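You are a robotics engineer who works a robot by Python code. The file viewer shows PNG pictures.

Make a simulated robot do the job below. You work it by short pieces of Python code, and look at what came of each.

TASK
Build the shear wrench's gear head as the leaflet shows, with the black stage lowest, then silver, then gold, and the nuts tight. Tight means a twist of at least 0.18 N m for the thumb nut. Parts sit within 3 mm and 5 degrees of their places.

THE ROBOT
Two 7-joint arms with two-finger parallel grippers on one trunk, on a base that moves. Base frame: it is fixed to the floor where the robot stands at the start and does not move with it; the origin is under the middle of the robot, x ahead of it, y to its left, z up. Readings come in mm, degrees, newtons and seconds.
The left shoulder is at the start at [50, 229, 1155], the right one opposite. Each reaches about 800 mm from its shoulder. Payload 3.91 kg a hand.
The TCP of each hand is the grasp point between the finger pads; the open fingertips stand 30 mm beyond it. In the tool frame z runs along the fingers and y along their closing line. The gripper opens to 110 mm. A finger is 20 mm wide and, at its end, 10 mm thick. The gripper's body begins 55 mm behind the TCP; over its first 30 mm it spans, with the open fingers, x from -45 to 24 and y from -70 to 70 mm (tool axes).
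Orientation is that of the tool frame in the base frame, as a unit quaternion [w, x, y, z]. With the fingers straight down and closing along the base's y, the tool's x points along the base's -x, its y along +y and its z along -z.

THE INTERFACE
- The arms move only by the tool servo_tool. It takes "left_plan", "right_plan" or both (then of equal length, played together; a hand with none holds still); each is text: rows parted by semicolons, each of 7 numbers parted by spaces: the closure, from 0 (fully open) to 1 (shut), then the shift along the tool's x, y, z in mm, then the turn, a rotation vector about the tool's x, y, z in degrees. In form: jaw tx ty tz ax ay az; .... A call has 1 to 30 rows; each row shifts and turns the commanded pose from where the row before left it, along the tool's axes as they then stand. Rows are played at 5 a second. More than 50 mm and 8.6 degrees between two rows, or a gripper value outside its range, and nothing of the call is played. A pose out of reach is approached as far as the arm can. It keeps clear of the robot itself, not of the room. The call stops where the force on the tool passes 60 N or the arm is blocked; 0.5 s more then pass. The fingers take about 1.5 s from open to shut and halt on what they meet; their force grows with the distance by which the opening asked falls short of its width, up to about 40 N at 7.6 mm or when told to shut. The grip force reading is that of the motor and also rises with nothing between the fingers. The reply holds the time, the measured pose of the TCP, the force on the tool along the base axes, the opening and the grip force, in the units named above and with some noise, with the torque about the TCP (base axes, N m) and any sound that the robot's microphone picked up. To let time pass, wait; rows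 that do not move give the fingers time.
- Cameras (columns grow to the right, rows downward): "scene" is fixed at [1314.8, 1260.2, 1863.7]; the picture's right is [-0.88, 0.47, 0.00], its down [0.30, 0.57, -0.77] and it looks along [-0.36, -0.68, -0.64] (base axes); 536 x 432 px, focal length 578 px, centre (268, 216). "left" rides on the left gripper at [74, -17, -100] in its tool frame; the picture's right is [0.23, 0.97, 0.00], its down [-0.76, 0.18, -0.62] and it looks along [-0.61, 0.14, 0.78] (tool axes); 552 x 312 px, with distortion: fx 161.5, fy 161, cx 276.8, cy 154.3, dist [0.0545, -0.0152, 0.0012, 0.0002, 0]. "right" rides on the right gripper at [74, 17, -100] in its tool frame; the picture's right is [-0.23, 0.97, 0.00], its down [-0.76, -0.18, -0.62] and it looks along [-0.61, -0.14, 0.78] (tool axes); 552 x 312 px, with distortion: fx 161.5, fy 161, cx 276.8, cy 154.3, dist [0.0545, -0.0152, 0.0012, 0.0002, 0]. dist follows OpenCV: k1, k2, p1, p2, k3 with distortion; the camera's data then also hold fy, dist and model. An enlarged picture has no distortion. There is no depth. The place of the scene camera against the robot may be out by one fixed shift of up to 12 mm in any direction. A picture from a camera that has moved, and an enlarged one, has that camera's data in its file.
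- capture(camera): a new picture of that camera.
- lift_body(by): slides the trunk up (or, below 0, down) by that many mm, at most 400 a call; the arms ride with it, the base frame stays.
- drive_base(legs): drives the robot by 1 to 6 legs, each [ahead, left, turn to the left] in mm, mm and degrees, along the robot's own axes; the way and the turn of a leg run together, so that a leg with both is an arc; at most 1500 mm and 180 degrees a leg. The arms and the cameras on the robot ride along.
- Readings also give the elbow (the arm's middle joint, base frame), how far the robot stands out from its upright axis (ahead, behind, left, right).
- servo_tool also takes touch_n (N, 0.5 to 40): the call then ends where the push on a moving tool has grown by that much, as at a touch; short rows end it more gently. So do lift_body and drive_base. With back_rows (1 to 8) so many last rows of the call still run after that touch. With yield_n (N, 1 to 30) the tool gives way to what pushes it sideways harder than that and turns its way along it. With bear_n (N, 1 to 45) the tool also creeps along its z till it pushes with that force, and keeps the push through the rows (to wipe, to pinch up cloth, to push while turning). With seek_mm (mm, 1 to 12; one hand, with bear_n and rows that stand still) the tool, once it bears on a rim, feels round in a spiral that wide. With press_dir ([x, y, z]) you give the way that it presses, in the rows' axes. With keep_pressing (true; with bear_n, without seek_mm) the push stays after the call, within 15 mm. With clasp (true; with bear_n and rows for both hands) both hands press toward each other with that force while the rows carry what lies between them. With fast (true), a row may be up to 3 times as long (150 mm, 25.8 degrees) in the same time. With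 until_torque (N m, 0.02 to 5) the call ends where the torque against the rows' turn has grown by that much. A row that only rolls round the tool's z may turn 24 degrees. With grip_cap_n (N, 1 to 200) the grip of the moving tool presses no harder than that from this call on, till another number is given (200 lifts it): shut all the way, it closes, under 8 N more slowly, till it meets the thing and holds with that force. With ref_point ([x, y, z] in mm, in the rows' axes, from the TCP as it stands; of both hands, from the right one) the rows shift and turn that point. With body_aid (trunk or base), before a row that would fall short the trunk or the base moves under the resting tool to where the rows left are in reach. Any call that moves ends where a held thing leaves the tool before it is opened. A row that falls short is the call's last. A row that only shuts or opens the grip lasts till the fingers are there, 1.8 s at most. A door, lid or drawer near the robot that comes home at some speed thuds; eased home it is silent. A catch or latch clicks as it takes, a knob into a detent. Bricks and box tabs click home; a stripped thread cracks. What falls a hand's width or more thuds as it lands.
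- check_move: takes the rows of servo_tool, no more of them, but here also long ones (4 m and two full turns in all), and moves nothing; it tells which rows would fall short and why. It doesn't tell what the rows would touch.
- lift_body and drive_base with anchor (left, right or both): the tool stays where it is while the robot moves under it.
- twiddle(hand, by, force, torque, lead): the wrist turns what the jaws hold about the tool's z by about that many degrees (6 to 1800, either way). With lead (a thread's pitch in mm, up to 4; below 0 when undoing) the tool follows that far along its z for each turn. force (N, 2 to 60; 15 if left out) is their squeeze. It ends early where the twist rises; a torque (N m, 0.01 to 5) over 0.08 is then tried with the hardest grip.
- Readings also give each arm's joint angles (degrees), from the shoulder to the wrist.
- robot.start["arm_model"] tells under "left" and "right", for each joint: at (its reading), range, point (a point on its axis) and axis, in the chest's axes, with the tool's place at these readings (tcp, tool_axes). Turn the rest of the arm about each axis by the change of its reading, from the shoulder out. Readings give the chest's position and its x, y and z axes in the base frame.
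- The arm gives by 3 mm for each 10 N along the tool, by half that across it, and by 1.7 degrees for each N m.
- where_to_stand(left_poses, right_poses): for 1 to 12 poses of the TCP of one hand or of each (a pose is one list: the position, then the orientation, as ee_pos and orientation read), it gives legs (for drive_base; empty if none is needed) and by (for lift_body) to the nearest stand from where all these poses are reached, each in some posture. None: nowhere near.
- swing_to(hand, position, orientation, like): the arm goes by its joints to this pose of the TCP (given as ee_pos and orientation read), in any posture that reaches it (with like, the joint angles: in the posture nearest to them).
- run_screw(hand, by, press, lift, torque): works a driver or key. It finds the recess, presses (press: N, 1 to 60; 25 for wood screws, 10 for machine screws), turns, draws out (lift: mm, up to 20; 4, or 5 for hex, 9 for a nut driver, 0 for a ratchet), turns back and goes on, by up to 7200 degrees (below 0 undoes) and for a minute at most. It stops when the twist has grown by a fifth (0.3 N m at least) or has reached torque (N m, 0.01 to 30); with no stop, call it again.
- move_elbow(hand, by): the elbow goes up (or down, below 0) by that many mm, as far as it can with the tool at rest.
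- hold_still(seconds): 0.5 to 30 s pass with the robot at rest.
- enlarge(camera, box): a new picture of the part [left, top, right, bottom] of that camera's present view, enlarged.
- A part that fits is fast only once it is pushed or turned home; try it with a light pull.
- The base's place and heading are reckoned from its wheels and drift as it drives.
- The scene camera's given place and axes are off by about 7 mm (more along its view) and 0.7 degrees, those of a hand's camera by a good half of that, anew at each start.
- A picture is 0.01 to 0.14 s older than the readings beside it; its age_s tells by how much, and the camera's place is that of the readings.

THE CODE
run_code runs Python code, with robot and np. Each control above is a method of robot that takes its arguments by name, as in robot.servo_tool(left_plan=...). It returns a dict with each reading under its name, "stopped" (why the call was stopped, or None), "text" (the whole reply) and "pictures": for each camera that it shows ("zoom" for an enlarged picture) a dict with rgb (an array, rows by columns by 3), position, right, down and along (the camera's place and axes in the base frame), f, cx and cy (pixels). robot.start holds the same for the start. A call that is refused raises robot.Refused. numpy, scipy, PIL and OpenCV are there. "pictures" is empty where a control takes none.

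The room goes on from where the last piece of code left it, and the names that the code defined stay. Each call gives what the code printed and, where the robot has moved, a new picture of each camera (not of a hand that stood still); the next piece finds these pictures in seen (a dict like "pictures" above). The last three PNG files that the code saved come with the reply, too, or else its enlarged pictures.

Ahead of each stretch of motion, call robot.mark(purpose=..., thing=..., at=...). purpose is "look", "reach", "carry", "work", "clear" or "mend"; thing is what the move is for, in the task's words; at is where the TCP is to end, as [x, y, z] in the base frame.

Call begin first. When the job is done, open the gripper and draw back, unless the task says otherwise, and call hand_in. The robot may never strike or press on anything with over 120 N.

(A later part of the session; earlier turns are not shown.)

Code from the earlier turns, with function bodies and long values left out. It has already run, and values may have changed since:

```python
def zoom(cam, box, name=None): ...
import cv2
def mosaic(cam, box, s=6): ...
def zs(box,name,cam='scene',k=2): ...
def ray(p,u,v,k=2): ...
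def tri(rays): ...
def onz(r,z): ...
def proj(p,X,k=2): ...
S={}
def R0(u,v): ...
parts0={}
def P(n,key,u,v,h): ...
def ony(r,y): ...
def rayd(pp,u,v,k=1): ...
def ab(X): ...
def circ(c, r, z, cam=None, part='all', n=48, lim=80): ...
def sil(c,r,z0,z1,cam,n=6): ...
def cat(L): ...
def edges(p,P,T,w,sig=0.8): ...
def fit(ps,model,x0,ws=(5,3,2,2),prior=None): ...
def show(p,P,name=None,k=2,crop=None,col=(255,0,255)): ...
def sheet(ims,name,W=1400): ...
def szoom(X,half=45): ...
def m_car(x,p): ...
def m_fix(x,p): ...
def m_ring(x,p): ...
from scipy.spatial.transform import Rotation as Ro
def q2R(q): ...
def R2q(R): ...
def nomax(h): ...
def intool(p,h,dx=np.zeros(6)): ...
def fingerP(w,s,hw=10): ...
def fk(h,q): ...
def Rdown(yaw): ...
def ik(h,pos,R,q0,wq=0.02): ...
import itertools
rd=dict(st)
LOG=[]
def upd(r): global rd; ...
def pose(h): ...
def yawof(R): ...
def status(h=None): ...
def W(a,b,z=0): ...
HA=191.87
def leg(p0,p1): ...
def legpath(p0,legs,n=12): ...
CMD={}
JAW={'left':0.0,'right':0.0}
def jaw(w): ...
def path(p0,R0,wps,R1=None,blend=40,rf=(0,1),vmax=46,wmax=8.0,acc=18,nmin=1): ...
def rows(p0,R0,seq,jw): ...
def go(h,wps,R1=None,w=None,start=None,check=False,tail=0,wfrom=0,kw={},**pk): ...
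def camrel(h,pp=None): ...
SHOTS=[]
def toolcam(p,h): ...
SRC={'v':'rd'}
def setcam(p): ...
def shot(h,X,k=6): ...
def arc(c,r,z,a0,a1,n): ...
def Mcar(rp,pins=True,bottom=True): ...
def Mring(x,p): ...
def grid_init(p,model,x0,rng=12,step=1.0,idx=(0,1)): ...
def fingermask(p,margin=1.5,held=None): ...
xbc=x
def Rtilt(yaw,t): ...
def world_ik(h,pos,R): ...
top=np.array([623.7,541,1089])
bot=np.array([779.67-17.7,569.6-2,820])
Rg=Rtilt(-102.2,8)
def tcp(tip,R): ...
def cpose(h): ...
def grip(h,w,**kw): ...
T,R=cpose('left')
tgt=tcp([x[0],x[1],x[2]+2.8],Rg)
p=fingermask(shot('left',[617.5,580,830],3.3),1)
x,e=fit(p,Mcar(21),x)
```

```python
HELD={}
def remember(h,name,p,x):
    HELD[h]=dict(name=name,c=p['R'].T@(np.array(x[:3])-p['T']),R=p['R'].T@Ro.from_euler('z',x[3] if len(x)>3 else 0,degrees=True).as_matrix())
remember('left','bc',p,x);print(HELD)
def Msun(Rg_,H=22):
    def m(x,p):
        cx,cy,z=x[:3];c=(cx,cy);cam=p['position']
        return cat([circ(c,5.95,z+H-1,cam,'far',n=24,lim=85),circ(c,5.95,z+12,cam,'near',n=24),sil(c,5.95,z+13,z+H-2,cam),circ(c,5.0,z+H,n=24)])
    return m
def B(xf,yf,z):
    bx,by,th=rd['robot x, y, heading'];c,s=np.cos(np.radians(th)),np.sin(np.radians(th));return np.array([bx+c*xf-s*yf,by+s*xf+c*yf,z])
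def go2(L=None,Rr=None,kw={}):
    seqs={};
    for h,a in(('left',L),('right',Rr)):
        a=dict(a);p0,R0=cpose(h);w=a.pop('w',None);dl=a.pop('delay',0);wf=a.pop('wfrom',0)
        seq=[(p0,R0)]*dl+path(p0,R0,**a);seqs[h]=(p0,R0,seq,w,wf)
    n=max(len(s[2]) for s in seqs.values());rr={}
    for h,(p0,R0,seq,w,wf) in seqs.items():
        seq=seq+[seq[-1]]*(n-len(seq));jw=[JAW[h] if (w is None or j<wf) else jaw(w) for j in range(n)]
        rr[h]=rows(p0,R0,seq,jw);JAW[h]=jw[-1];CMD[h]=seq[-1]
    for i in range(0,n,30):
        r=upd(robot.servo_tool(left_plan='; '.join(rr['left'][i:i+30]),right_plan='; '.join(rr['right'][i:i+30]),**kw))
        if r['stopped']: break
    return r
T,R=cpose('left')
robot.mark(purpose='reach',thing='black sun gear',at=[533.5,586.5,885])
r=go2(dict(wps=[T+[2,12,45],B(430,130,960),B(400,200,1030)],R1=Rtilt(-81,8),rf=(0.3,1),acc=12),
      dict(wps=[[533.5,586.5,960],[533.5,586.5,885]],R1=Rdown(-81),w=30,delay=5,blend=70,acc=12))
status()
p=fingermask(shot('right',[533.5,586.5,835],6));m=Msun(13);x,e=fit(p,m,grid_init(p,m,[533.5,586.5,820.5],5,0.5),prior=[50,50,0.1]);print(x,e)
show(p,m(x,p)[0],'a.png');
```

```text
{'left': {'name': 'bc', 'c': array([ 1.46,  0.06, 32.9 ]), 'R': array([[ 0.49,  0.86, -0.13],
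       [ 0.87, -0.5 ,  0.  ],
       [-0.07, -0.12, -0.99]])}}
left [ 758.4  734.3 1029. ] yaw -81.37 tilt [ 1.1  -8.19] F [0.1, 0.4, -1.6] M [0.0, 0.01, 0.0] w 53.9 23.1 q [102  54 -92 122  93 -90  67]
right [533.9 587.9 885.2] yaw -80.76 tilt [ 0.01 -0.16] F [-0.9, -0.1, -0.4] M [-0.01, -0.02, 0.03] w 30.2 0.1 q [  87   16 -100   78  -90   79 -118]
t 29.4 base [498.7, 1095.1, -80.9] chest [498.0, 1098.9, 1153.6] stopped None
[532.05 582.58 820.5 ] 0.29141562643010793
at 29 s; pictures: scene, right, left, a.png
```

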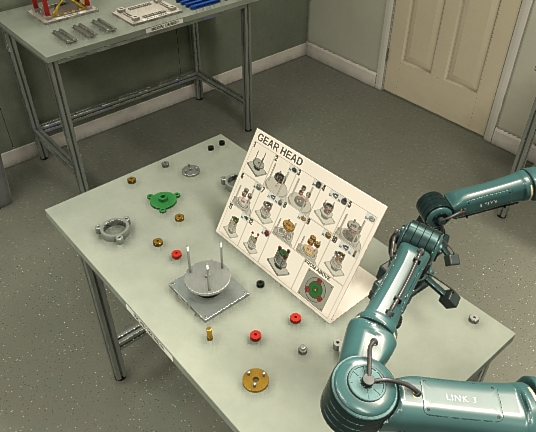

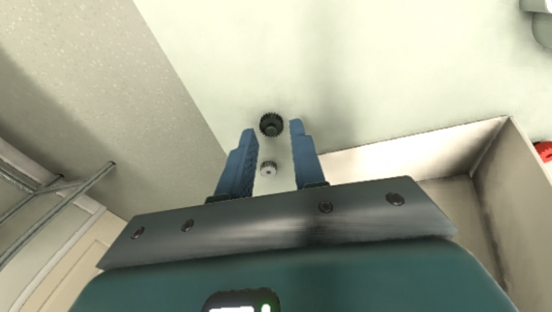

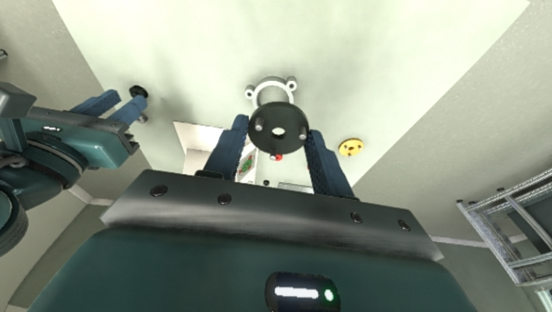

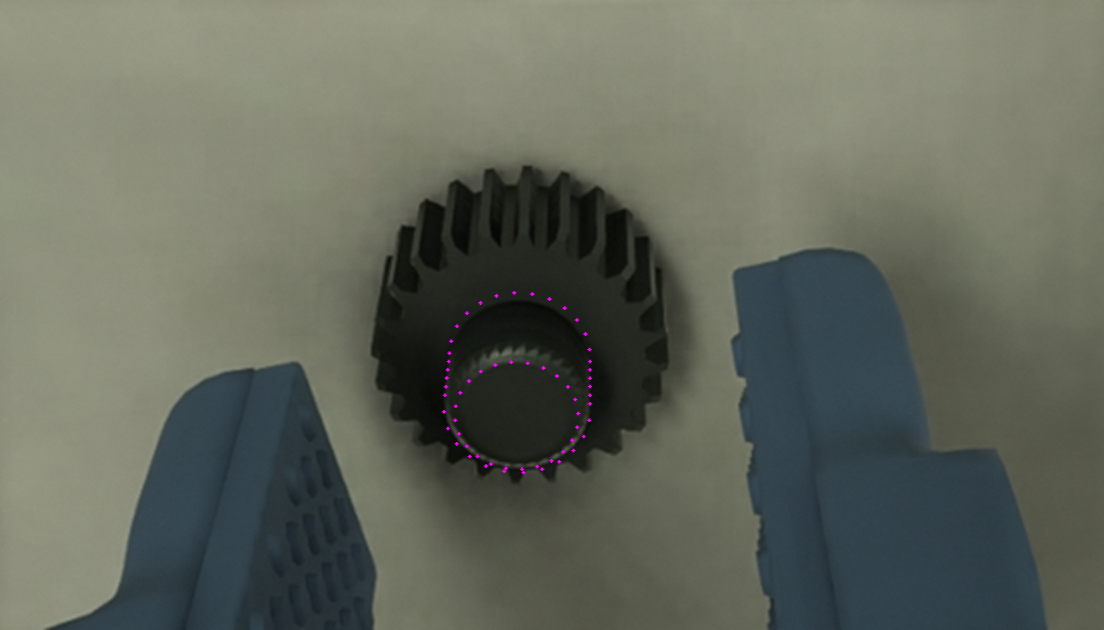

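```python
def teethP(c,N,z,ph,cam,internal=False):
    # flank points on the top face and tip lines
    Ps=[];Ts=[]
    for i in range(N):
        a=np.radians(ph)+2*np.pi*i/N;er=np.array([np.cos(a),np.sin(a),0]);et=np.array([-np.sin(a),np.cos(a),0])
        for s in(-1,1):
            Ps.append(np.r_[c[0],c[1],z]+er*(N/2-0.45)+et*s*0.72);t=er-et*s*0.25;Ts.append(t/np.linalg.norm(t))
        a+=np.pi/N;er=np.array([np.cos(a),np.sin(a),0]);et=np.array([-np.sin(a),np.cos(a),0])
        Ps.append(np.r_[c[0],c[1],z]+er*(N/2-1.25));Ts.append(et)
    return np.array(Ps),np.array(Ts)
def topview(p,c,z,half=16,res=0.08,ex=None,ey=None):
    g=np.arange(-half,half,res);X,Y=np.meshgrid(g,-g)
    ex=np.array([1.,0,0]) if ex is None else ex;ey=np.array([0,1.,0]) if ey is None else ey
    P=np.r_[c[0],c[1],z]+X[...,None]*ex+Y[...,None]*ey
    uv=proj(p,P,1).astype(np.float32)-0.5
    return cv2.remap(p['rgb'],uv[...,0],uv[...,1],cv2.INTER_CUBIC)
def bright(im):
    im=im.astype(float);lo,hi=np.percentile(im,[0.5,99.5]);return (255*np.clip((im-lo)/(hi-lo),0,1)**0.55).astype(np.uint8)
def msun(x,p):
    cx,cy,z,H,r5=x;c=(cx,cy);cam=p['position']
    return cat([circ(c,5.95,z+H-1,cam,'far',n=24,lim=85),circ(c,5.95,z+12,cam,'near',n=24),sil(c,5.95,z+13,z+H-2,cam),circ(c,r5,z+H,n=24)])
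x2,e=fit(p,msun,[532.05,583,820.5,20.5,5],prior=[50,50,.05,50,1]);print(x2,e)
ims=[show(dict(p,rgb=bright(p['rgb'])),msun(x2,p)[0],k=4,crop=150),bright(topview(p,x2,832.5,res=0.05))]
x3,e=fit(S['ss'],msun,[880.6,611,823,21,5],prior=[50,50,.05,50,1]);print(x3,e)
ims.append(show(S['ss'],msun(x3,S['ss'])[0],k=8,crop=150))
sheet(ims,'a.png',1500)
```

```text
[531.97 581.85 820.5   19.25   5.45] 0.2535134984405149
[880.29 610.87 823.    19.95   5.69] 0.25870107322279434
at 29 s; pictures: a.png
```

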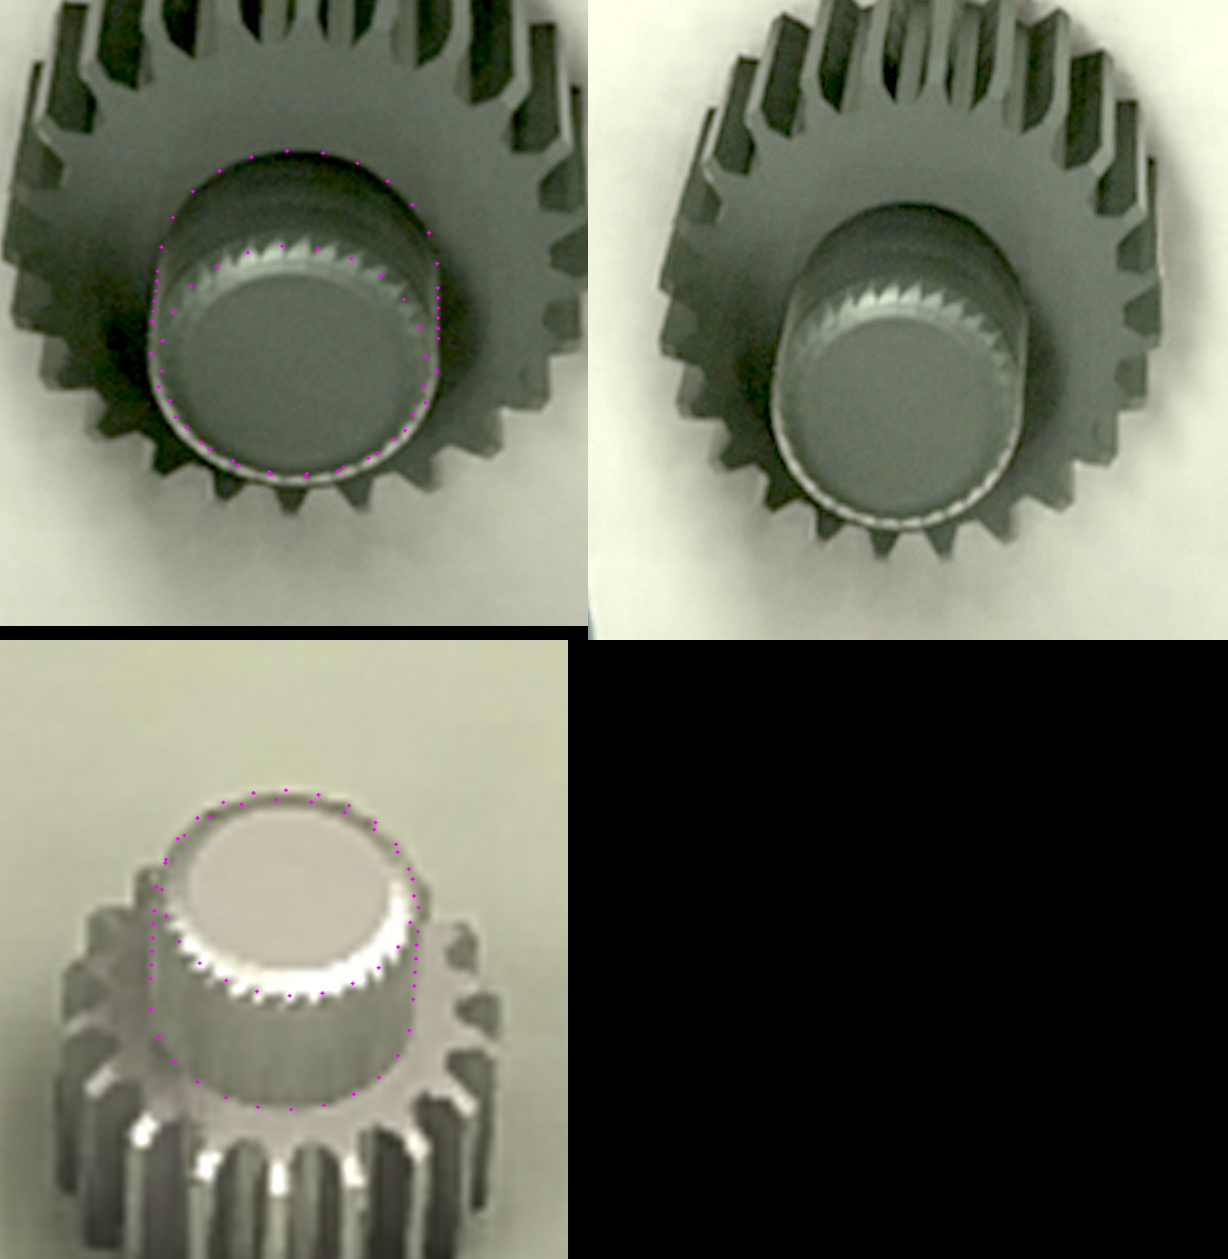

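```python
def Msun(H=20.4):
    def m(x,p):
        cx,cy,z=x[:3];c=(cx,cy);cam=p['position']
        return cat([circ(c,5.95,z+H-1.2,cam,'far',n=30,lim=85),circ(c,5.95,z+12,cam,'near',n=30),sil(c,5.95,z+13,z+H-2,cam),circ(c,4.75,z+H,cam,'near',n=24)])
    return m
T,R=cpose('right');print(T)
tgt=np.array([532,582,864.3])
robot.mark(purpose='reach',thing='black sun gear',at=list(map(float,tgt)))
r=go('right',[tgt+[0,0,9],tgt],Rdown(-81),start=(T,R),w=24,vmax=8,acc=5,blend=5);status('right');print(cpose('right')[0]-tgt)
p=fingermask(shot('right',[532,582,835],6),0.5);m=Msun();x,e=fit(p,m,grid_init(p,m,[532,582,820.5],2,0.25),prior=[50,50,0.1]);print(x,e)
show(p,m(x,p)[0],'a.png');
```

```text
[535.09 588.35 884.59]
right [532.1 580.2 864.9] yaw -81.24 tilt [-0.07 -0.09] F [-0.7, -0.5, 0.2] M [-0.02, -0.04, 0.02] w 24.5 0.1 q [  85   15 -101   74  -92   77 -120]
t 30.6 base [498.7, 1095.1, -80.9] chest [498.1, 1098.9, 1153.6] stopped None
[ 0.81 -2.99  2.02]
[532.22 579.82 820.51] 0.48791343280820604
at 31 s; pictures: scene, right, a.png
```

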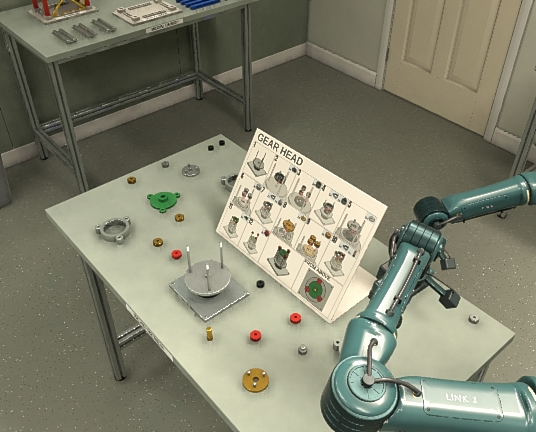

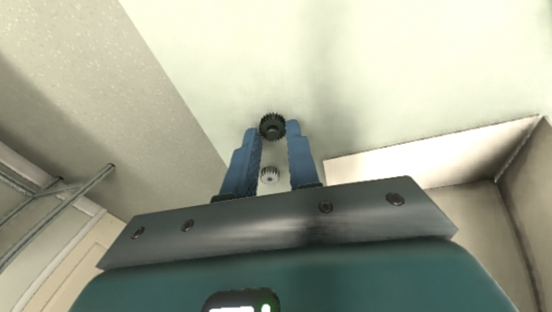

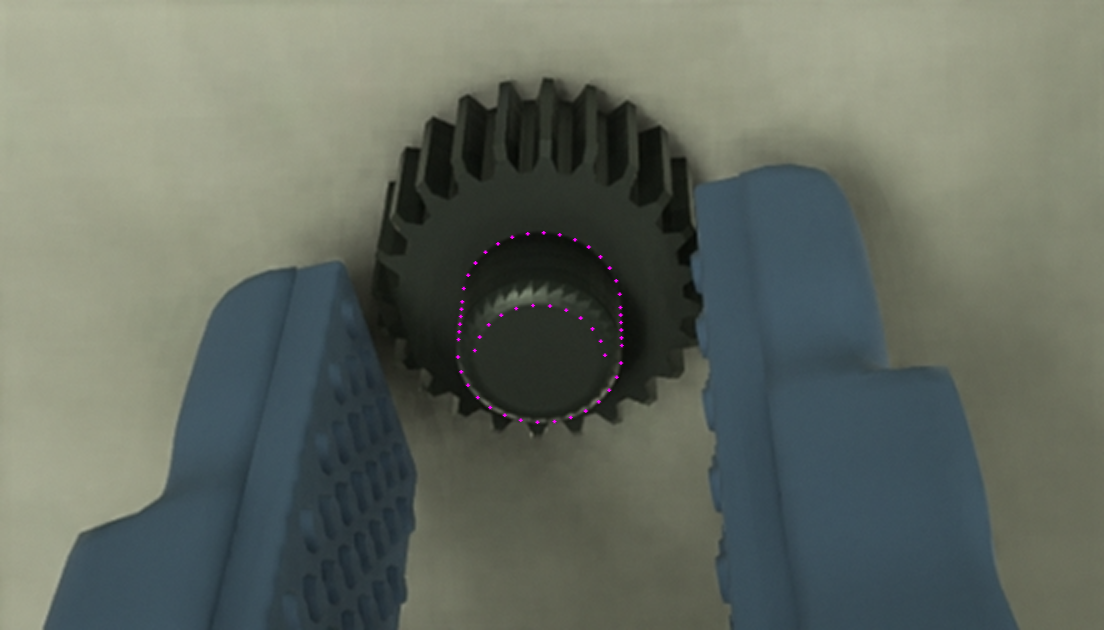

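```python
print(p['tool_cam'][0],p['tool_rd'][0],p['age_s'],toolcam(seen['right'],'right')[0])
p=fingermask(shot('right',[532,582,835],6),0.5);m=Msun();x,e=fit(p,m,grid_init(p,m,[532,580,820.5],2,0.25),prior=[50,50,0.1]);print(x,e,p['tool_cam'][0])
for l in LOG[-3:]:
    C=np.array(l['chest axes']).T;f=fk('right',l['right_joint angles']);print(l['right_ee_pos'],C@f[0]+l['chest position'],l['right_joint angles'])
# all earlier shots of the sun, refitted with the same model
for q in SHOTS:
    if q['h']=='right' and q['clock']>29:
        for s in('cam','rd'):
            SRC['v']=s;setcam(q);q.pop('mask',None);xx,e=fit(q,m,grid_init(q,m,[532,581,820.5],3,0.25),prior=[50,50,0.1]);print(q['clock'],s,xx,e,np.degrees(q['R'][:2,2]))
SRC['v']='cam';setcam(p);
```

```text
[532.81 579.01 866.32] [532.1 580.2 864.9] 0.102 [532.81 579.01 866.32]
[532.22 579.82 820.52] 0.5361199537898749 [532.81 579.01 866.32]
[369.9, 650.8, 1031.4] [ 370.61  651.17 1033.02] [102.8, 49.5, -93.2, 111.0, -80.0, 93.1, -118.6]
[533.9, 587.9, 885.2] [533.72 588.16 884.8 ] [87.0, 16.1, -100.2, 77.5, -90.5, 78.6, -118.3]
[532.1, 580.2, 864.9] [531.23 580.15 864.27] [84.9, 15.4, -100.9, 74.4, -91.5, 76.9, -119.8]
29.4 cam [531.96 581.86 820.5 ] 0.23470012005033447 [-0.02  0.01]
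29.4 rd [530.75 580.91 820.51] 0.2581839438436132 [ 0.01 -0.16]
30.6 cam [532.22 579.82 820.51] 0.49760360274603577 [ 0.1 -0.1]
30.6 rd [531.47 581.82 820.49] 0.32718265331277907 [-0.07 -0.09]
30.6 cam [532.22 579.82 820.52] 0.5361199537898749 [ 0.1 -0.1]
30.6 rd [531.47 581.82 820.49] 0.3374888765953982 [-0.07 -0.09]
at 31 s; pictures: 096_zoom.png
```

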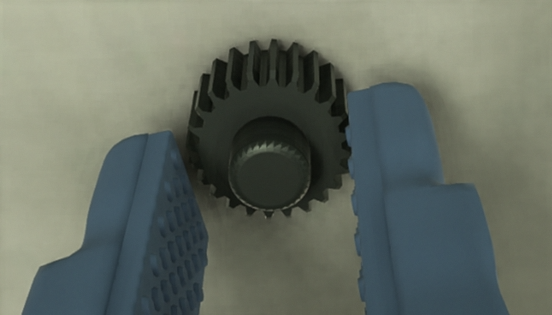

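```python
def toolavg(p):
    (T1,R1),(T2,R2)=p['tool_cam'],p['tool_rd']
    return (T1+T2)/2,Ro.from_matrix([R1,R2]).mean().as_matrix()
_setcam=setcam
def setcam(p):
    p['tool_avg']=toolavg(p);return _setcam(p)
SRC['v']='avg'
def cpose(h):
    return toolavg(dict(tool_cam=toolcam(robot.capture(camera=h)['pictures'][h],h),tool_rd=pose(h)))
r=grip('right',5);status('right')
robot.mark(purpose='carry',thing='black sun gear',at=list(map(float,B(400,-170,1040))))
T,R=cpose('right')
r=go('right',[T+[0,3,70],B(400,-170,1040)],start=(T,R),acc=12,blend=50);status()
print(rd['stands out'])
p=shot('right',pose('right')[0]-[0,0,33],6);show(p,None,'a.png');
```

```text
right [531.8 580.6 864.7] yaw -81.24 tilt [-0.15 -0.17] F [-0.6, 0.8, 0.2] M [0.0, 0.02, -0.02] w 10.6 28.2 q [  85   15 -101   75  -92   77 -120]
t 31.3 base [498.7, 1095.1, -80.9] chest [498.1, 1099.0, 1153.6] stopped None
left [ 758.6  734.2 1029. ] yaw -81.37 tilt [ 1.1  -8.19] F [0.6, -0.8, -2.0] M [-0.01, 0.02, 0.0] w 53.9 23.7 q [102  54 -92 122  93 -90  67]
right [ 391.1  675.1 1037.7] yaw -81.24 tilt [0. 0.] F [-0.5, 0.8, -0.7] M [0.03, 0.0, 0.0] w 10.6 28.8 q [ 104   47  -92  115  -78   93 -112]
t 33.6 base [498.7, 1095.1, -80.9] chest [498.1, 1098.8, 1153.1] stopped None
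[446.0, 295.0, 528.0, 502.0]
at 34 s; pictures: scene, right, a.png
```

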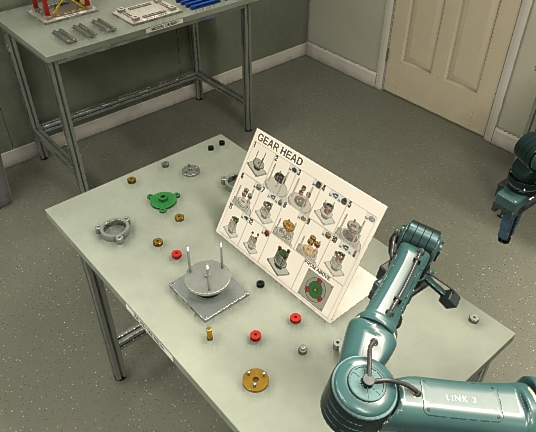

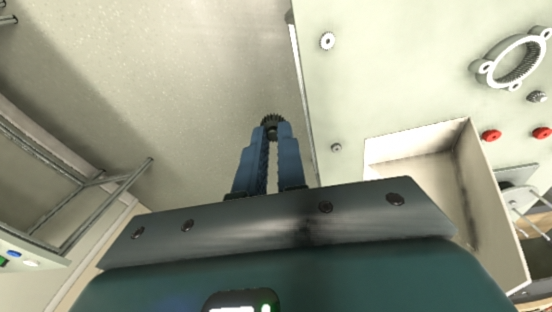

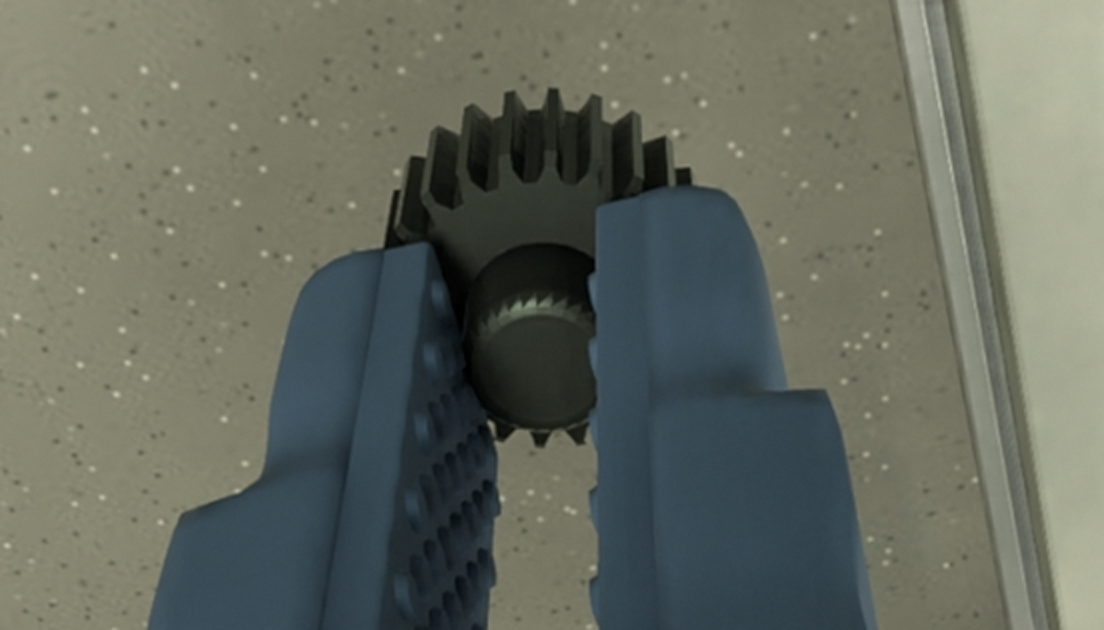

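```python
pl=robot.capture(camera='left')['pictures']['left']
for q in [(459,202),(488,201),(440,238),(420,236)]: print(q,onz(rayd(pl,*q),0))
print('corner',onz(rayd(pl,527,2),820))
zs([380,130,552,312],'a.png','left')
# odometry <- scene map
def rigid(A,Bq):
    A=np.array(A,float)[:,:2];Bq=np.array(Bq,float)[:,:2];a=A-A.mean(0);b=Bq-Bq.mean(0)
    th=np.arctan2((a[:,0]*b[:,1]-a[:,1]*b[:,0]).sum(),(a*b).sum());Rm=np.array([[np.cos(th),-np.sin(th)],[np.sin(th),np.cos(th)]])
    t=Bq.mean(0)-Rm@A.mean(0);return Rm,t,np.degrees(th),A@Rm.T+t-Bq
MAP=rigid([[782.8,673.5],[620.6,626.8],[548.4,578.3]],[[767.5,670.8],[605.2,628],[531.4,581.5]]);print(MAP)
def M(X):
    X=np.array(X,float);return np.r_[MAP[0]@X[:2]+MAP[1],X[2:]]
def stand(a,b,hd): return [*M(W(a,b))[:2],HA+hd+MAP[2]-360]
b0=rd['robot x, y, heading']
s1=stand(-150,-900,88);s2=stand(-520,-520,2);s3=stand(-470,170,-20);s4=stand(-345,230,-22)
legs=[leg(b0,s1),leg(s1,s2),leg(s2,s3)];print(legs)
pp=legpath(b0,legs);print(np.linalg.norm(pp[:,:2]-M(W(-173,-556))[:2],axis=1).round())
```

```text
(459, 202) [3589.59 -183.08    0.  ]
(488, 201) [3851.15  -22.13    0.  ]
(440, 238) [ 4723.7  -1176.55     0.  ]
(420, 236) [ 4355.43 -1273.33     0.  ]
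corner [1023.72  914.42  820.  ]
(array([[ 1.  ,  0.02],
       [-0.02,  1.  ]]), array([-30.8 ,  16.42]), np.float64(-1.3805953847806465), array([[ 0.5 ,  0.07],
       [-0.48,  0.09],
       [-0.02, -0.16]]))
[[-86.0, 468.9, -0.61], [7.8, 583.6, -86.0], [-58.9, 693.6, -22.0]]
[564. 533. 504. 475. 449. 425. 403. 384. 368. 356. 348. 344. 345. 340. 335. 332. 329. 328. 328. 329. 331. 334. 338. 343. 349. 366. 388. 416. 449.
 485. 523. 564. 606. 649. 694. 739. 785.]
at 34 s; pictures: a.png
```

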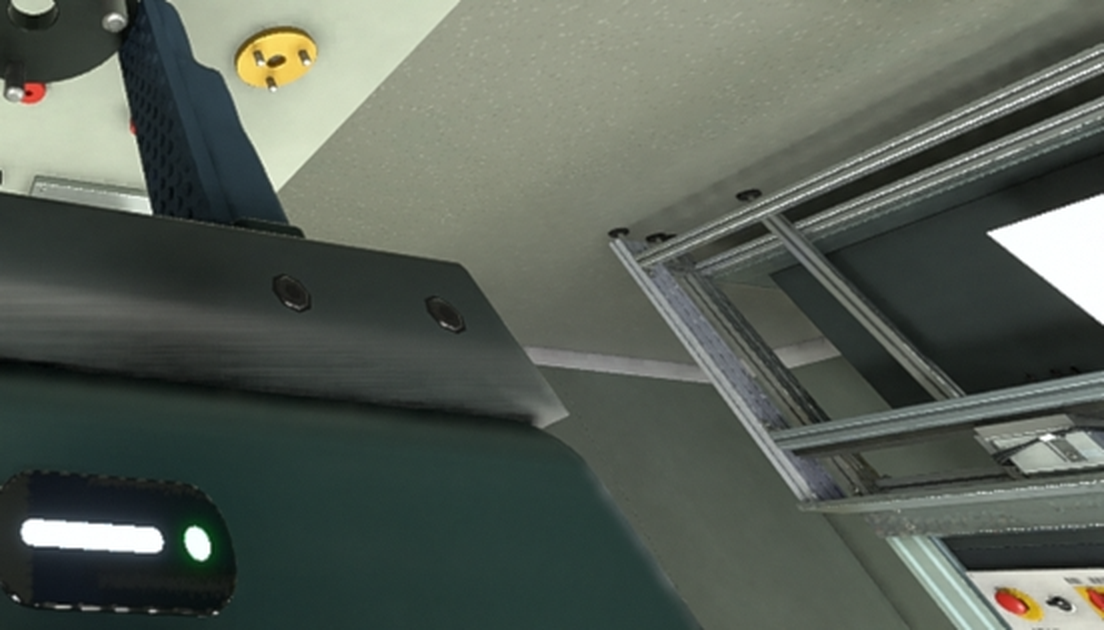

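```python
s3=stand(-430,190,-20)
legs=[leg(b0,s1),leg(s1,s2),leg(s2,s3)]
robot.mark(purpose='carry',thing='black carrier',at=list(map(float,M(W(15,240,1030)))))
r=upd(robot.drive_base(legs=legs));status();print(s3)
```

```text
left [1002.6  121.8 1028.8] yaw 170.46 tilt [-8.13  1.48] F [-0.8, 0.7, -1.4] M [0.01, 0.0, 0.01] w 53.9 23.6 q [102  54 -92 122  93 -90  67]
right [1061.7  491.5 1038.2] yaw 170.60 tilt [-0.1   0.12] F [0.1, -0.2, -0.5] M [0.01, 0.03, 0.03] w 10.6 28.2 q [ 104   47  -92  115  -78   93 -112]
t 49.5 base [1429.8, 259.2, 171.3] chest [1429.7, 258.9, 1153.3] stopped None
[np.float64(1422.6739040873117), np.float64(230.98364286776757), np.float64(-189.51059538478063)]
at 50 s; pictures: scene, right, left
```

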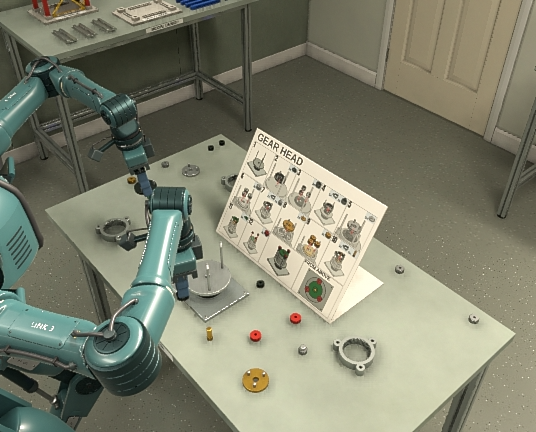

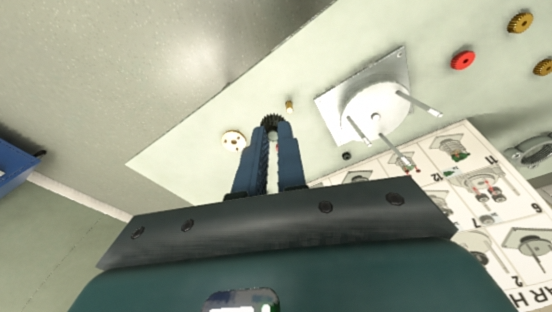

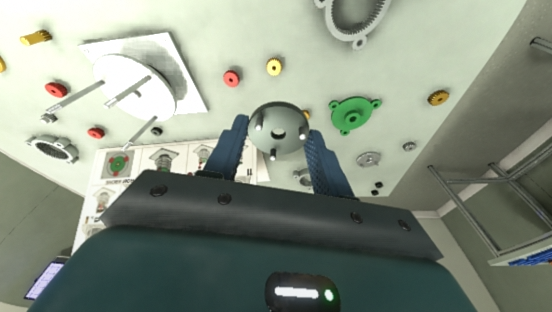

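```python
RS=44.1;SH=85.3
def Mfix(zlo=2,plate=True,pin=True):
    def m(x,p):
        cx,cy,z,ang=x[:4];c=(cx,cy);cam=p['position'];L=[]
        if plate: L.append(circ(c,54.5,z,cam,'far',n=72))
        if pin: L+=[circ(c,5.97,z,cam,'near',n=24),circ(c,5.97,z+6.2,cam,'far',n=24)]
        for i in range(3):
            a=np.radians(ang+120*i);q=(cx+RS*np.cos(a),cy+RS*np.sin(a))
            L+=[sil(q,2.95,z+zlo,z+SH-3,cam,n=16),circ(q,2.95,z+SH-1.3,cam,'far',n=14)]
            if zlo<5: L.append(circ(q,2.95,z,cam,'near',n=14))
        return cat(L)
    return m
for h,q in [('left',(135,88)),('right',(376,116))]: print(onz(rayd(seen[h],*q),872))
c0=onz(rayd(seen['right'],376,116),874)
ims=[];FX={}
for h in ['left','right']:
    p=fingermask(shot(h,c0+[0,0,30],3.2));m=Mfix()
    best=None
    for a in (68,70,72,74):
        x=grid_init(p,m,[c0[0],c0[1],869.5,a],8,1);x,e=fit(p,m,x,ws=(6,4,3,2,2))
        if best is None or e<best[1]: best=(x,e)
    x,e=best;print(h,x,e);FX[h]=(p,x)
    ims.append(show(p,m(x,p)[0],k=2))
sheet(ims,'a.png',1200)
```

```text
[961.15 347.95 872.  ]
[949.1  351.91 872.  ]
left [954.04 350.27 871.1   75.26] 0.24931911248839117
right [951.46 352.07 868.94  70.85] 0.24471696676939203
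at 50 s; pictures: a.png
```

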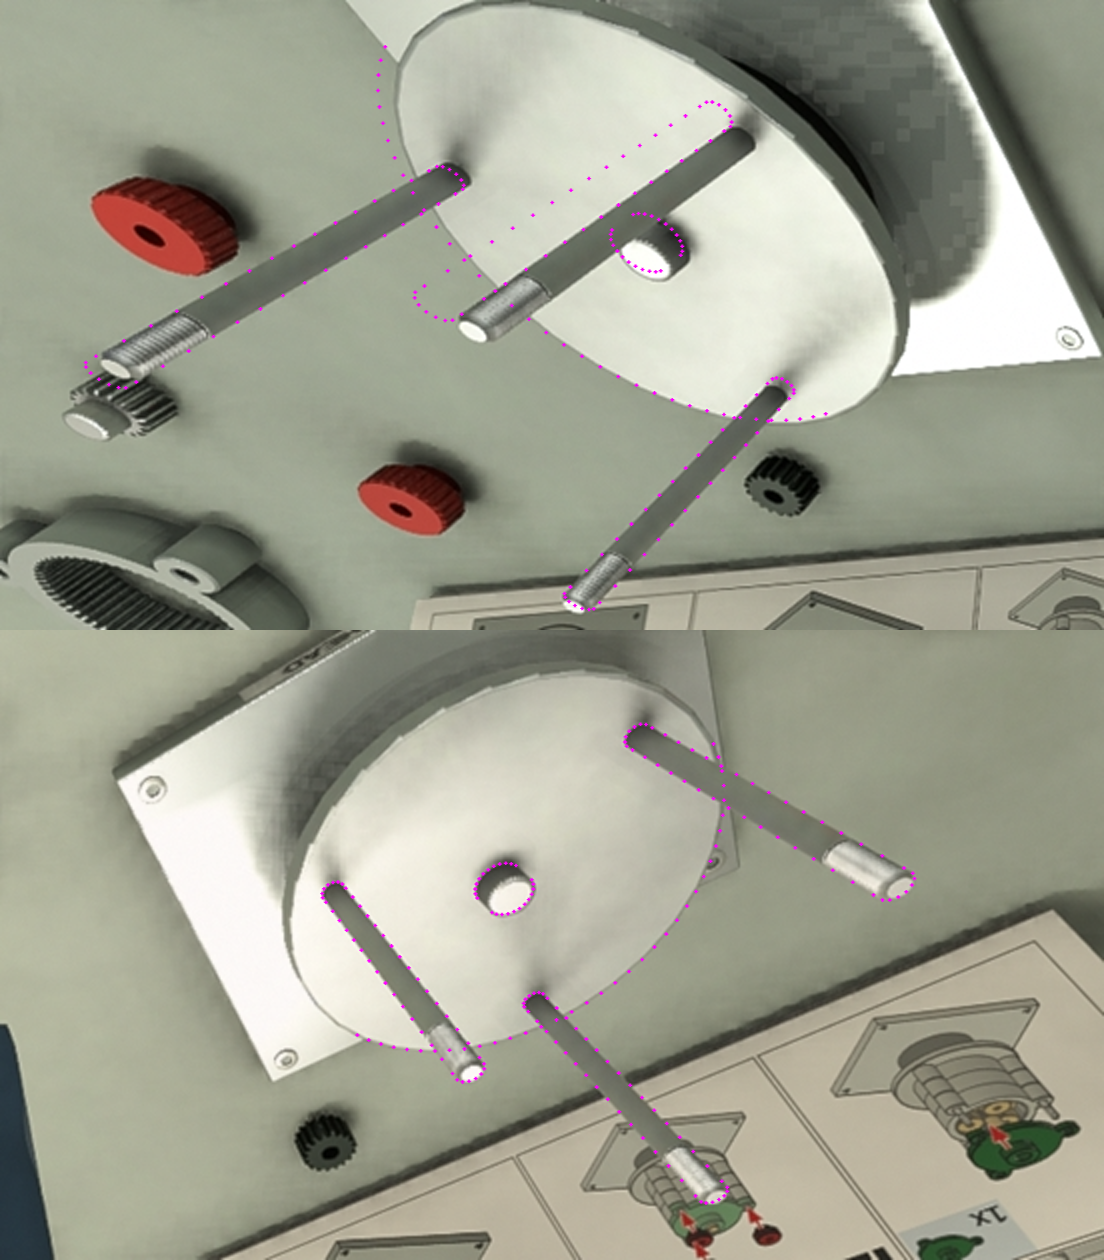

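```python
def tilted(m):
    def mm(x,p):
        Rt=Ro.from_rotvec(np.radians([x[4],x[5],0])).as_matrix();c=np.array(x[:3])
        P,T=m(x,dict(position=Rt.T@(p['position']-c)+c));return (P-c)@Rt.T+c,T@Rt.T
    return mm
ims=[]
for h in ['left','right']:
    p=FX[h][0];m=Mfix();x,e=fit(p,m,[951.5,352,869,70.85],ws=(8,6,4,3,2));print(h,x,e)
    m=tilted(m);x,e=fit(p,m,[*x,0,0],ws=(3,2,2));print(h,x,e);FX[h]=(p,x)
    if h=='left': ims.append(show(p,m(x,p)[0],k=2))
    def mp(y,p): 
        return cat([circ(x,5.97,x[2]+y[0]-1.2,p['position'],'far',n=24),circ(x,4.77,x[2]+y[0],p['position'],'near',n=24)])
    print('pin',fit(p,mp,[7.4],ws=(2,2)))
p=fingermask(shot('left',pose('left')[0]-[0,0,28],3.3),1)
H=HELD['left'];c=p['T']+p['R']@H['c'];Rw=p['R']@H['R'];a=np.degrees(np.arctan2(Rw[1,0],Rw[0,0]))
m=tilted(Mcar(21));x,e=fit(p,m,[*c,a,0,0]);print('held',x,e,c,a,p['R'].T@(x[:3]-p['T']))
ims.append(show(p,m(x,p)[0],k=2))
sheet(ims,'a.png',1200)
p=shot('left',M(W(102,366,835))+[-20,0,0],3.5);
xr=onz(rayd(seen['left'],352,119),840);print('cover',xr)
for n,q,z in [('gp1',(439,98),832),('gp3',(274,67),832),('n1',(232,78),837),('sc',(368,158),827),('sp3',(409,147),832),('bp1',(375,192),832),('bp2',(380,185),832)]: print(n,onz(rayd(seen['left'],*q),z),parts0[n])
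```

```text
left [950.05 352.48 867.24  70.61] 0.23692745363118906
left [950.11 352.26 867.53  70.58  -0.29  -0.1 ] 0.23570871497459683
pin (array([7.49]), 0.5069250574990276)
right [951.43 352.05 868.9   70.84] 0.26083226830668715
right [951.57 352.19 868.71  70.83   0.24  -0.26] 0.26000546159129223
pin (array([6.79]), 0.5193962991673802)
held [999.68 123.57 996.29 -69.62   0.47   0.85] 0.25723150516473914 [999.68 123.56 996.22] -69.57394900760973 [ 1.44  0.06 32.83]
cover [914.91 -23.25 840.  ]
gp1 [ 963.31 -157.35  832.  ] [1013.36 -168.06  835.  ]
gp3 [996.41 135.23 832.  ] [1039.08  130.89  835.  ]
n1 [975.59 204.95 837.  ] [1014.13  204.3   841.  ]
sc [ 794.42 -116.05  827.  ] [ 836.99 -132.01  831.  ]
sp3 [ 845.13 -183.17  832.  ] [ 894.8  -198.69  835.  ]
bp1 [ 645.86 -205.63  832.  ] [ 688.15 -227.32  835.  ]
bp2 [ 686.33 -200.44  832.  ] [ 732.5  -216.67  835.  ]
at 50 s; pictures: a.png
```

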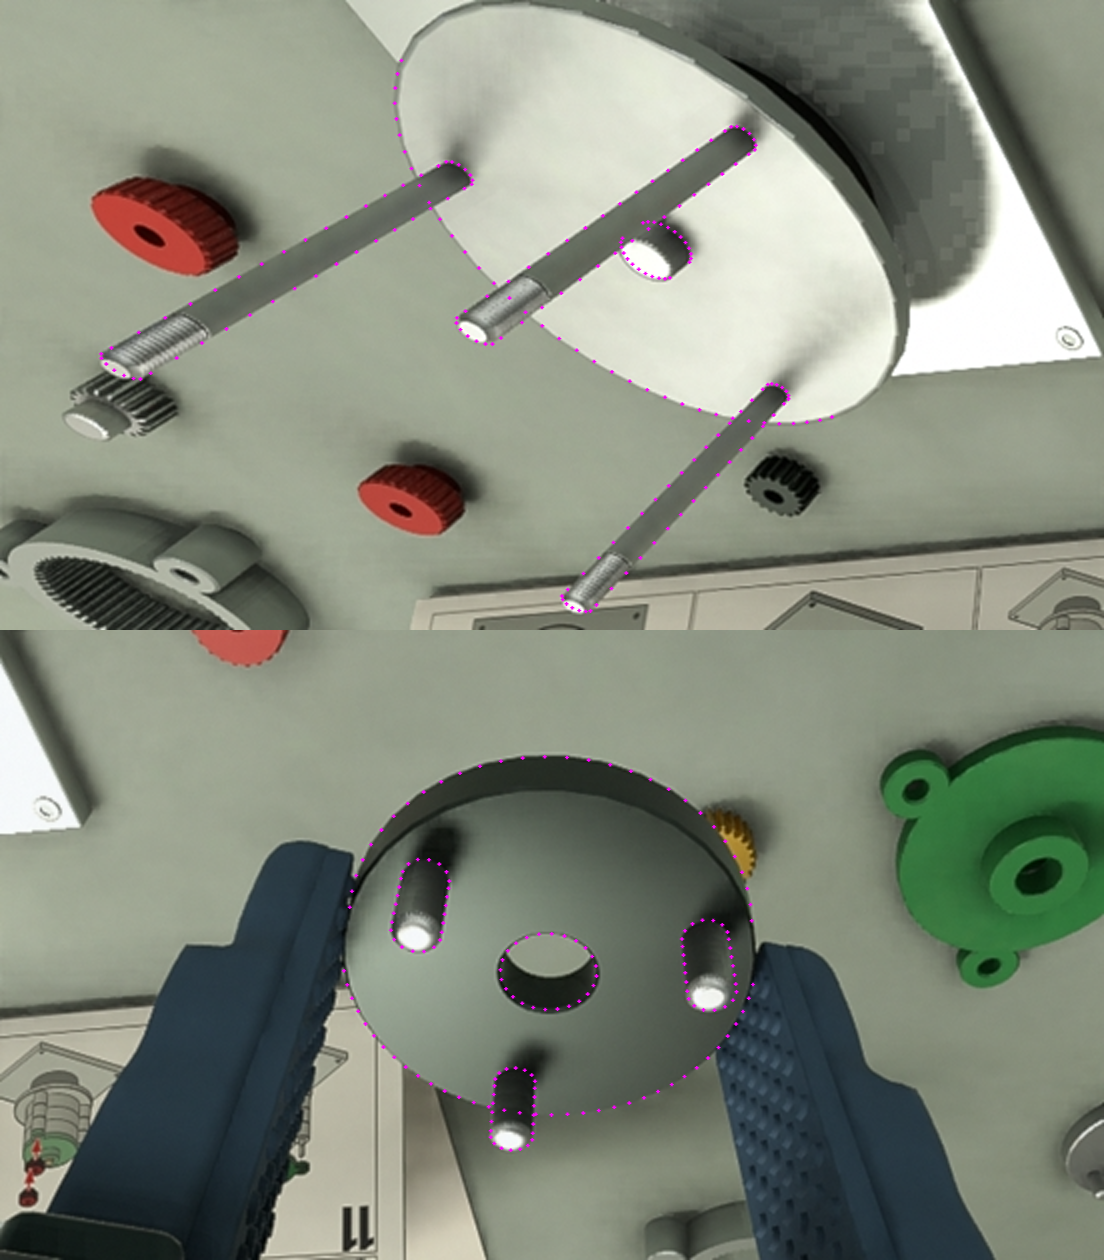

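```python
def Rz(a): return Ro.from_euler('z',a,degrees=True).as_matrix()
FIX=np.array([950.8,352.2,868.2,70.7])
def setmap():
    global MAP
    th=np.radians(FIX[3]-72.18);Rm=np.array([[np.cos(th),-np.sin(th)],[np.sin(th),np.cos(th)]])
    MAP=(Rm,FIX[:2]-Rm@np.array([987.95,347.2]),np.degrees(th))
setmap()
H=HELD['left']
Rp=Rz(250.7)@H['R'].T;print(yawof(Rp),np.degrees(Rp[:2,2]))
def toolfor(h,c,R): return np.array(c,float)-R@HELD[h]['c']
tg=toolfor('left',[*FIX[:2],FIX[2]+13],Rp);print(tg)
T,R=cpose('left')
print(go('left',[tg+[0,0,112],tg],Rp,start=(T,R),rf=(0,0.62),blend=28,vmax=34,acc=10,check=True))
```

```text
130.7501961053595 [-4.98  5.75]
[952.77 350.03 914.  ]
every row is in reach
at 50 s; pictures: scene
```

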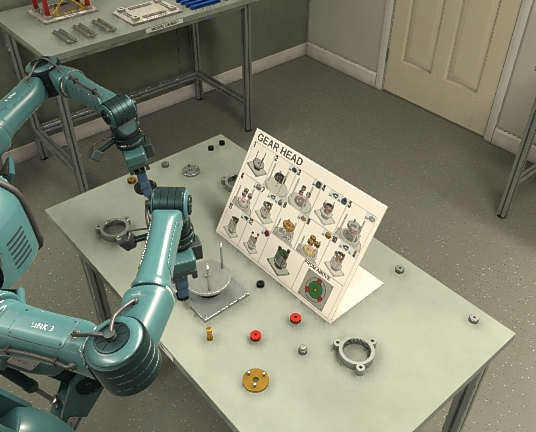

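```python
robot.mark(purpose='carry',thing='black carrier',at=list(map(float,toolfor('left',FIX[:3],Rp))))
hv=toolfor('left',[*FIX[:2],FIX[2]+95],Rp)
r=go('left',[hv+[0,0,22],hv],Rp,start=(T,R),rf=(0,0.85),blend=20,vmax=44,acc=12);status('left')
def cyl(c,r,z0,z1):
    return np.vstack([circ(c,r,z0,n=24)[0],circ(c,r,z1,n=24)[0]])
def heldpose(h,p):
    H=HELD[h];c=p['T']+p['R']@H['c'];Rw=p['R']@H['R'];return c,np.degrees(np.arctan2(Rw[1,0],Rw[0,0])),Rw
def fixshot(h,k=3,zc=45,heldr=None,heldh=(0,20),m=None,ws=(8,6,4,3,2),tilt=True,init=3):
    p=shot(h,FIX[:3]+[0,0,zc],k)
    hp=None
    if heldr: c=heldpose(h,p)[0];hp=cyl(c,heldr+1,c[2]+heldh[0]-1,c[2]+heldh[1]+1)
    fingermask(p,1.5,hp);m=m or Mfix()
    x=grid_init(p,m,FIX,init,0.5) if init else FIX.copy()
    x,e=fit(p,m,x,ws=ws)
    if tilt: m=tilted(m);x,e=fit(p,m,[*x,0,0],ws=(2,2),prior=[50,50,50,50,1,1])
    return p,x,e,m
p,x,e,m=fixshot('left',2.6,heldr=27.5);print(x,e,heldpose('left',p)[:2],p['tool_cam'][0]-p['tool_rd'][0])
show(p,m(x,p)[0],'a.png');
```

```text
left [952.5 350.8 998.2] yaw 130.81 tilt [-5.37  5.85] F [0.6, -0.5, -0.6] M [0.01, -0.01, -0.01] w 53.9 23.8 q [ 96  13 -92  85  92 -84  32]
t 51.8 base [1429.8, 259.3, 171.3] chest [1430.0, 258.1, 1152.5] stopped None
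[950.13 353.18 867.86  70.62   0.07   0.11] 0.2661717217943921 (array([950.71, 353.02, 965.5 ]), np.float64(-109.2527248885589)) [0.72 0.08 0.18]
at 52 s; pictures: scene, left, a.png
```

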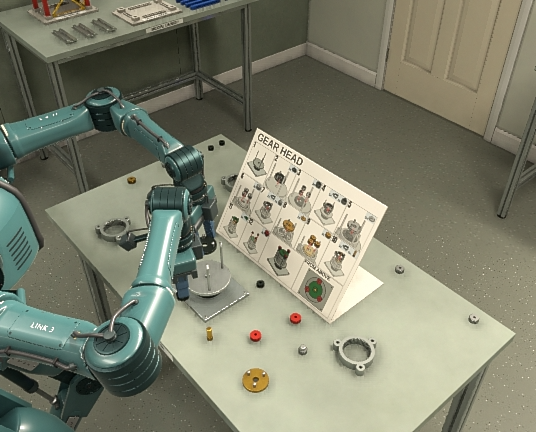

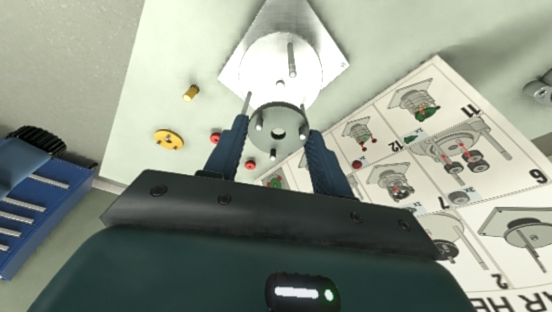

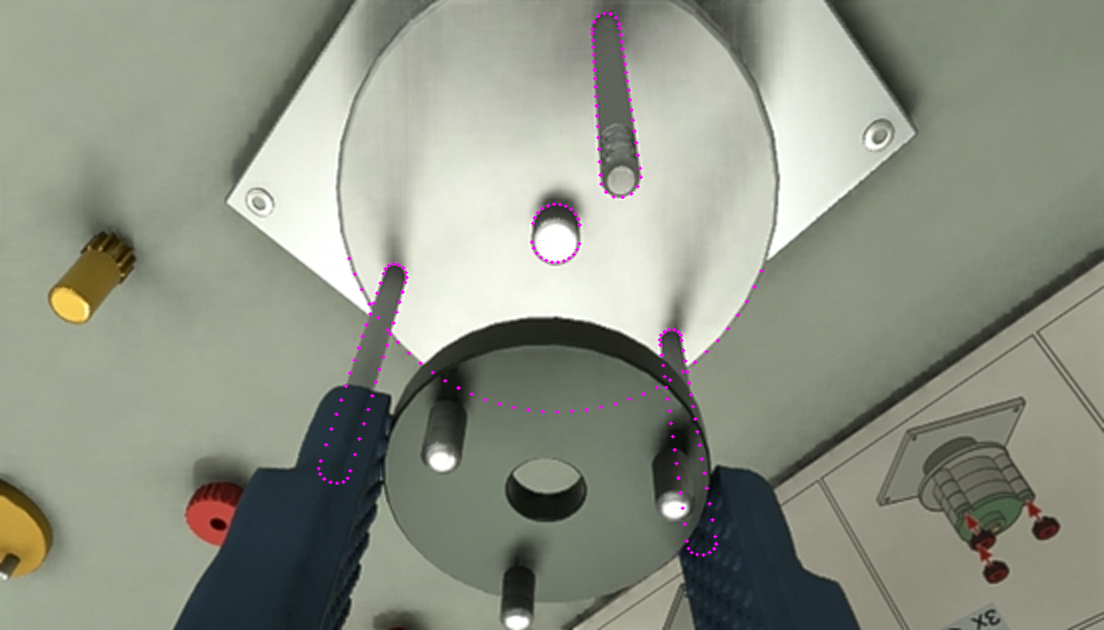

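```python
def relmove(h,p,d,R1=None,**k):
    return go(h,[p['T']+np.array(d,float)],R1,start=(p['T'],p['R']),**k)
c=heldpose('left',p)[0]
FIX[:]=[950.4,352.8,868.0,70.65];setmap()
r=relmove('left',p,x[:3]+[0,0,10.5]-c,vmax=24,acc=8);status('left')
p,x,e,m=fixshot('left',2.6,heldr=27.5,m=Mfix(pin=False));c=heldpose('left',p)[0];print(x,e,c,x[:3]-c,p['tool_cam'][0]-p['tool_rd'][0])
show(p,m(x,p)[0],'a.png');
```

```text
left [955.  353.  911.7] yaw 130.80 tilt [-5.36  5.6 ] F [1.1, -0.9, -1.3] M [0.01, -0.02, -0.03] w 53.9 23.2 q [ 88  12 -97  84  84 -76  33]
t 53.5 base [1429.8, 259.3, 171.3] chest [1430.0, 258.0, 1155.4] stopped None
[953.4  354.58 871.45  68.88   0.2   -0.07] 0.07082706749944062 [952.53 355.31 878.85] [ 0.88 -0.74 -7.4 ] [-0.58  0.37 -0.11]
at 53 s; pictures: scene, left, a.png
```

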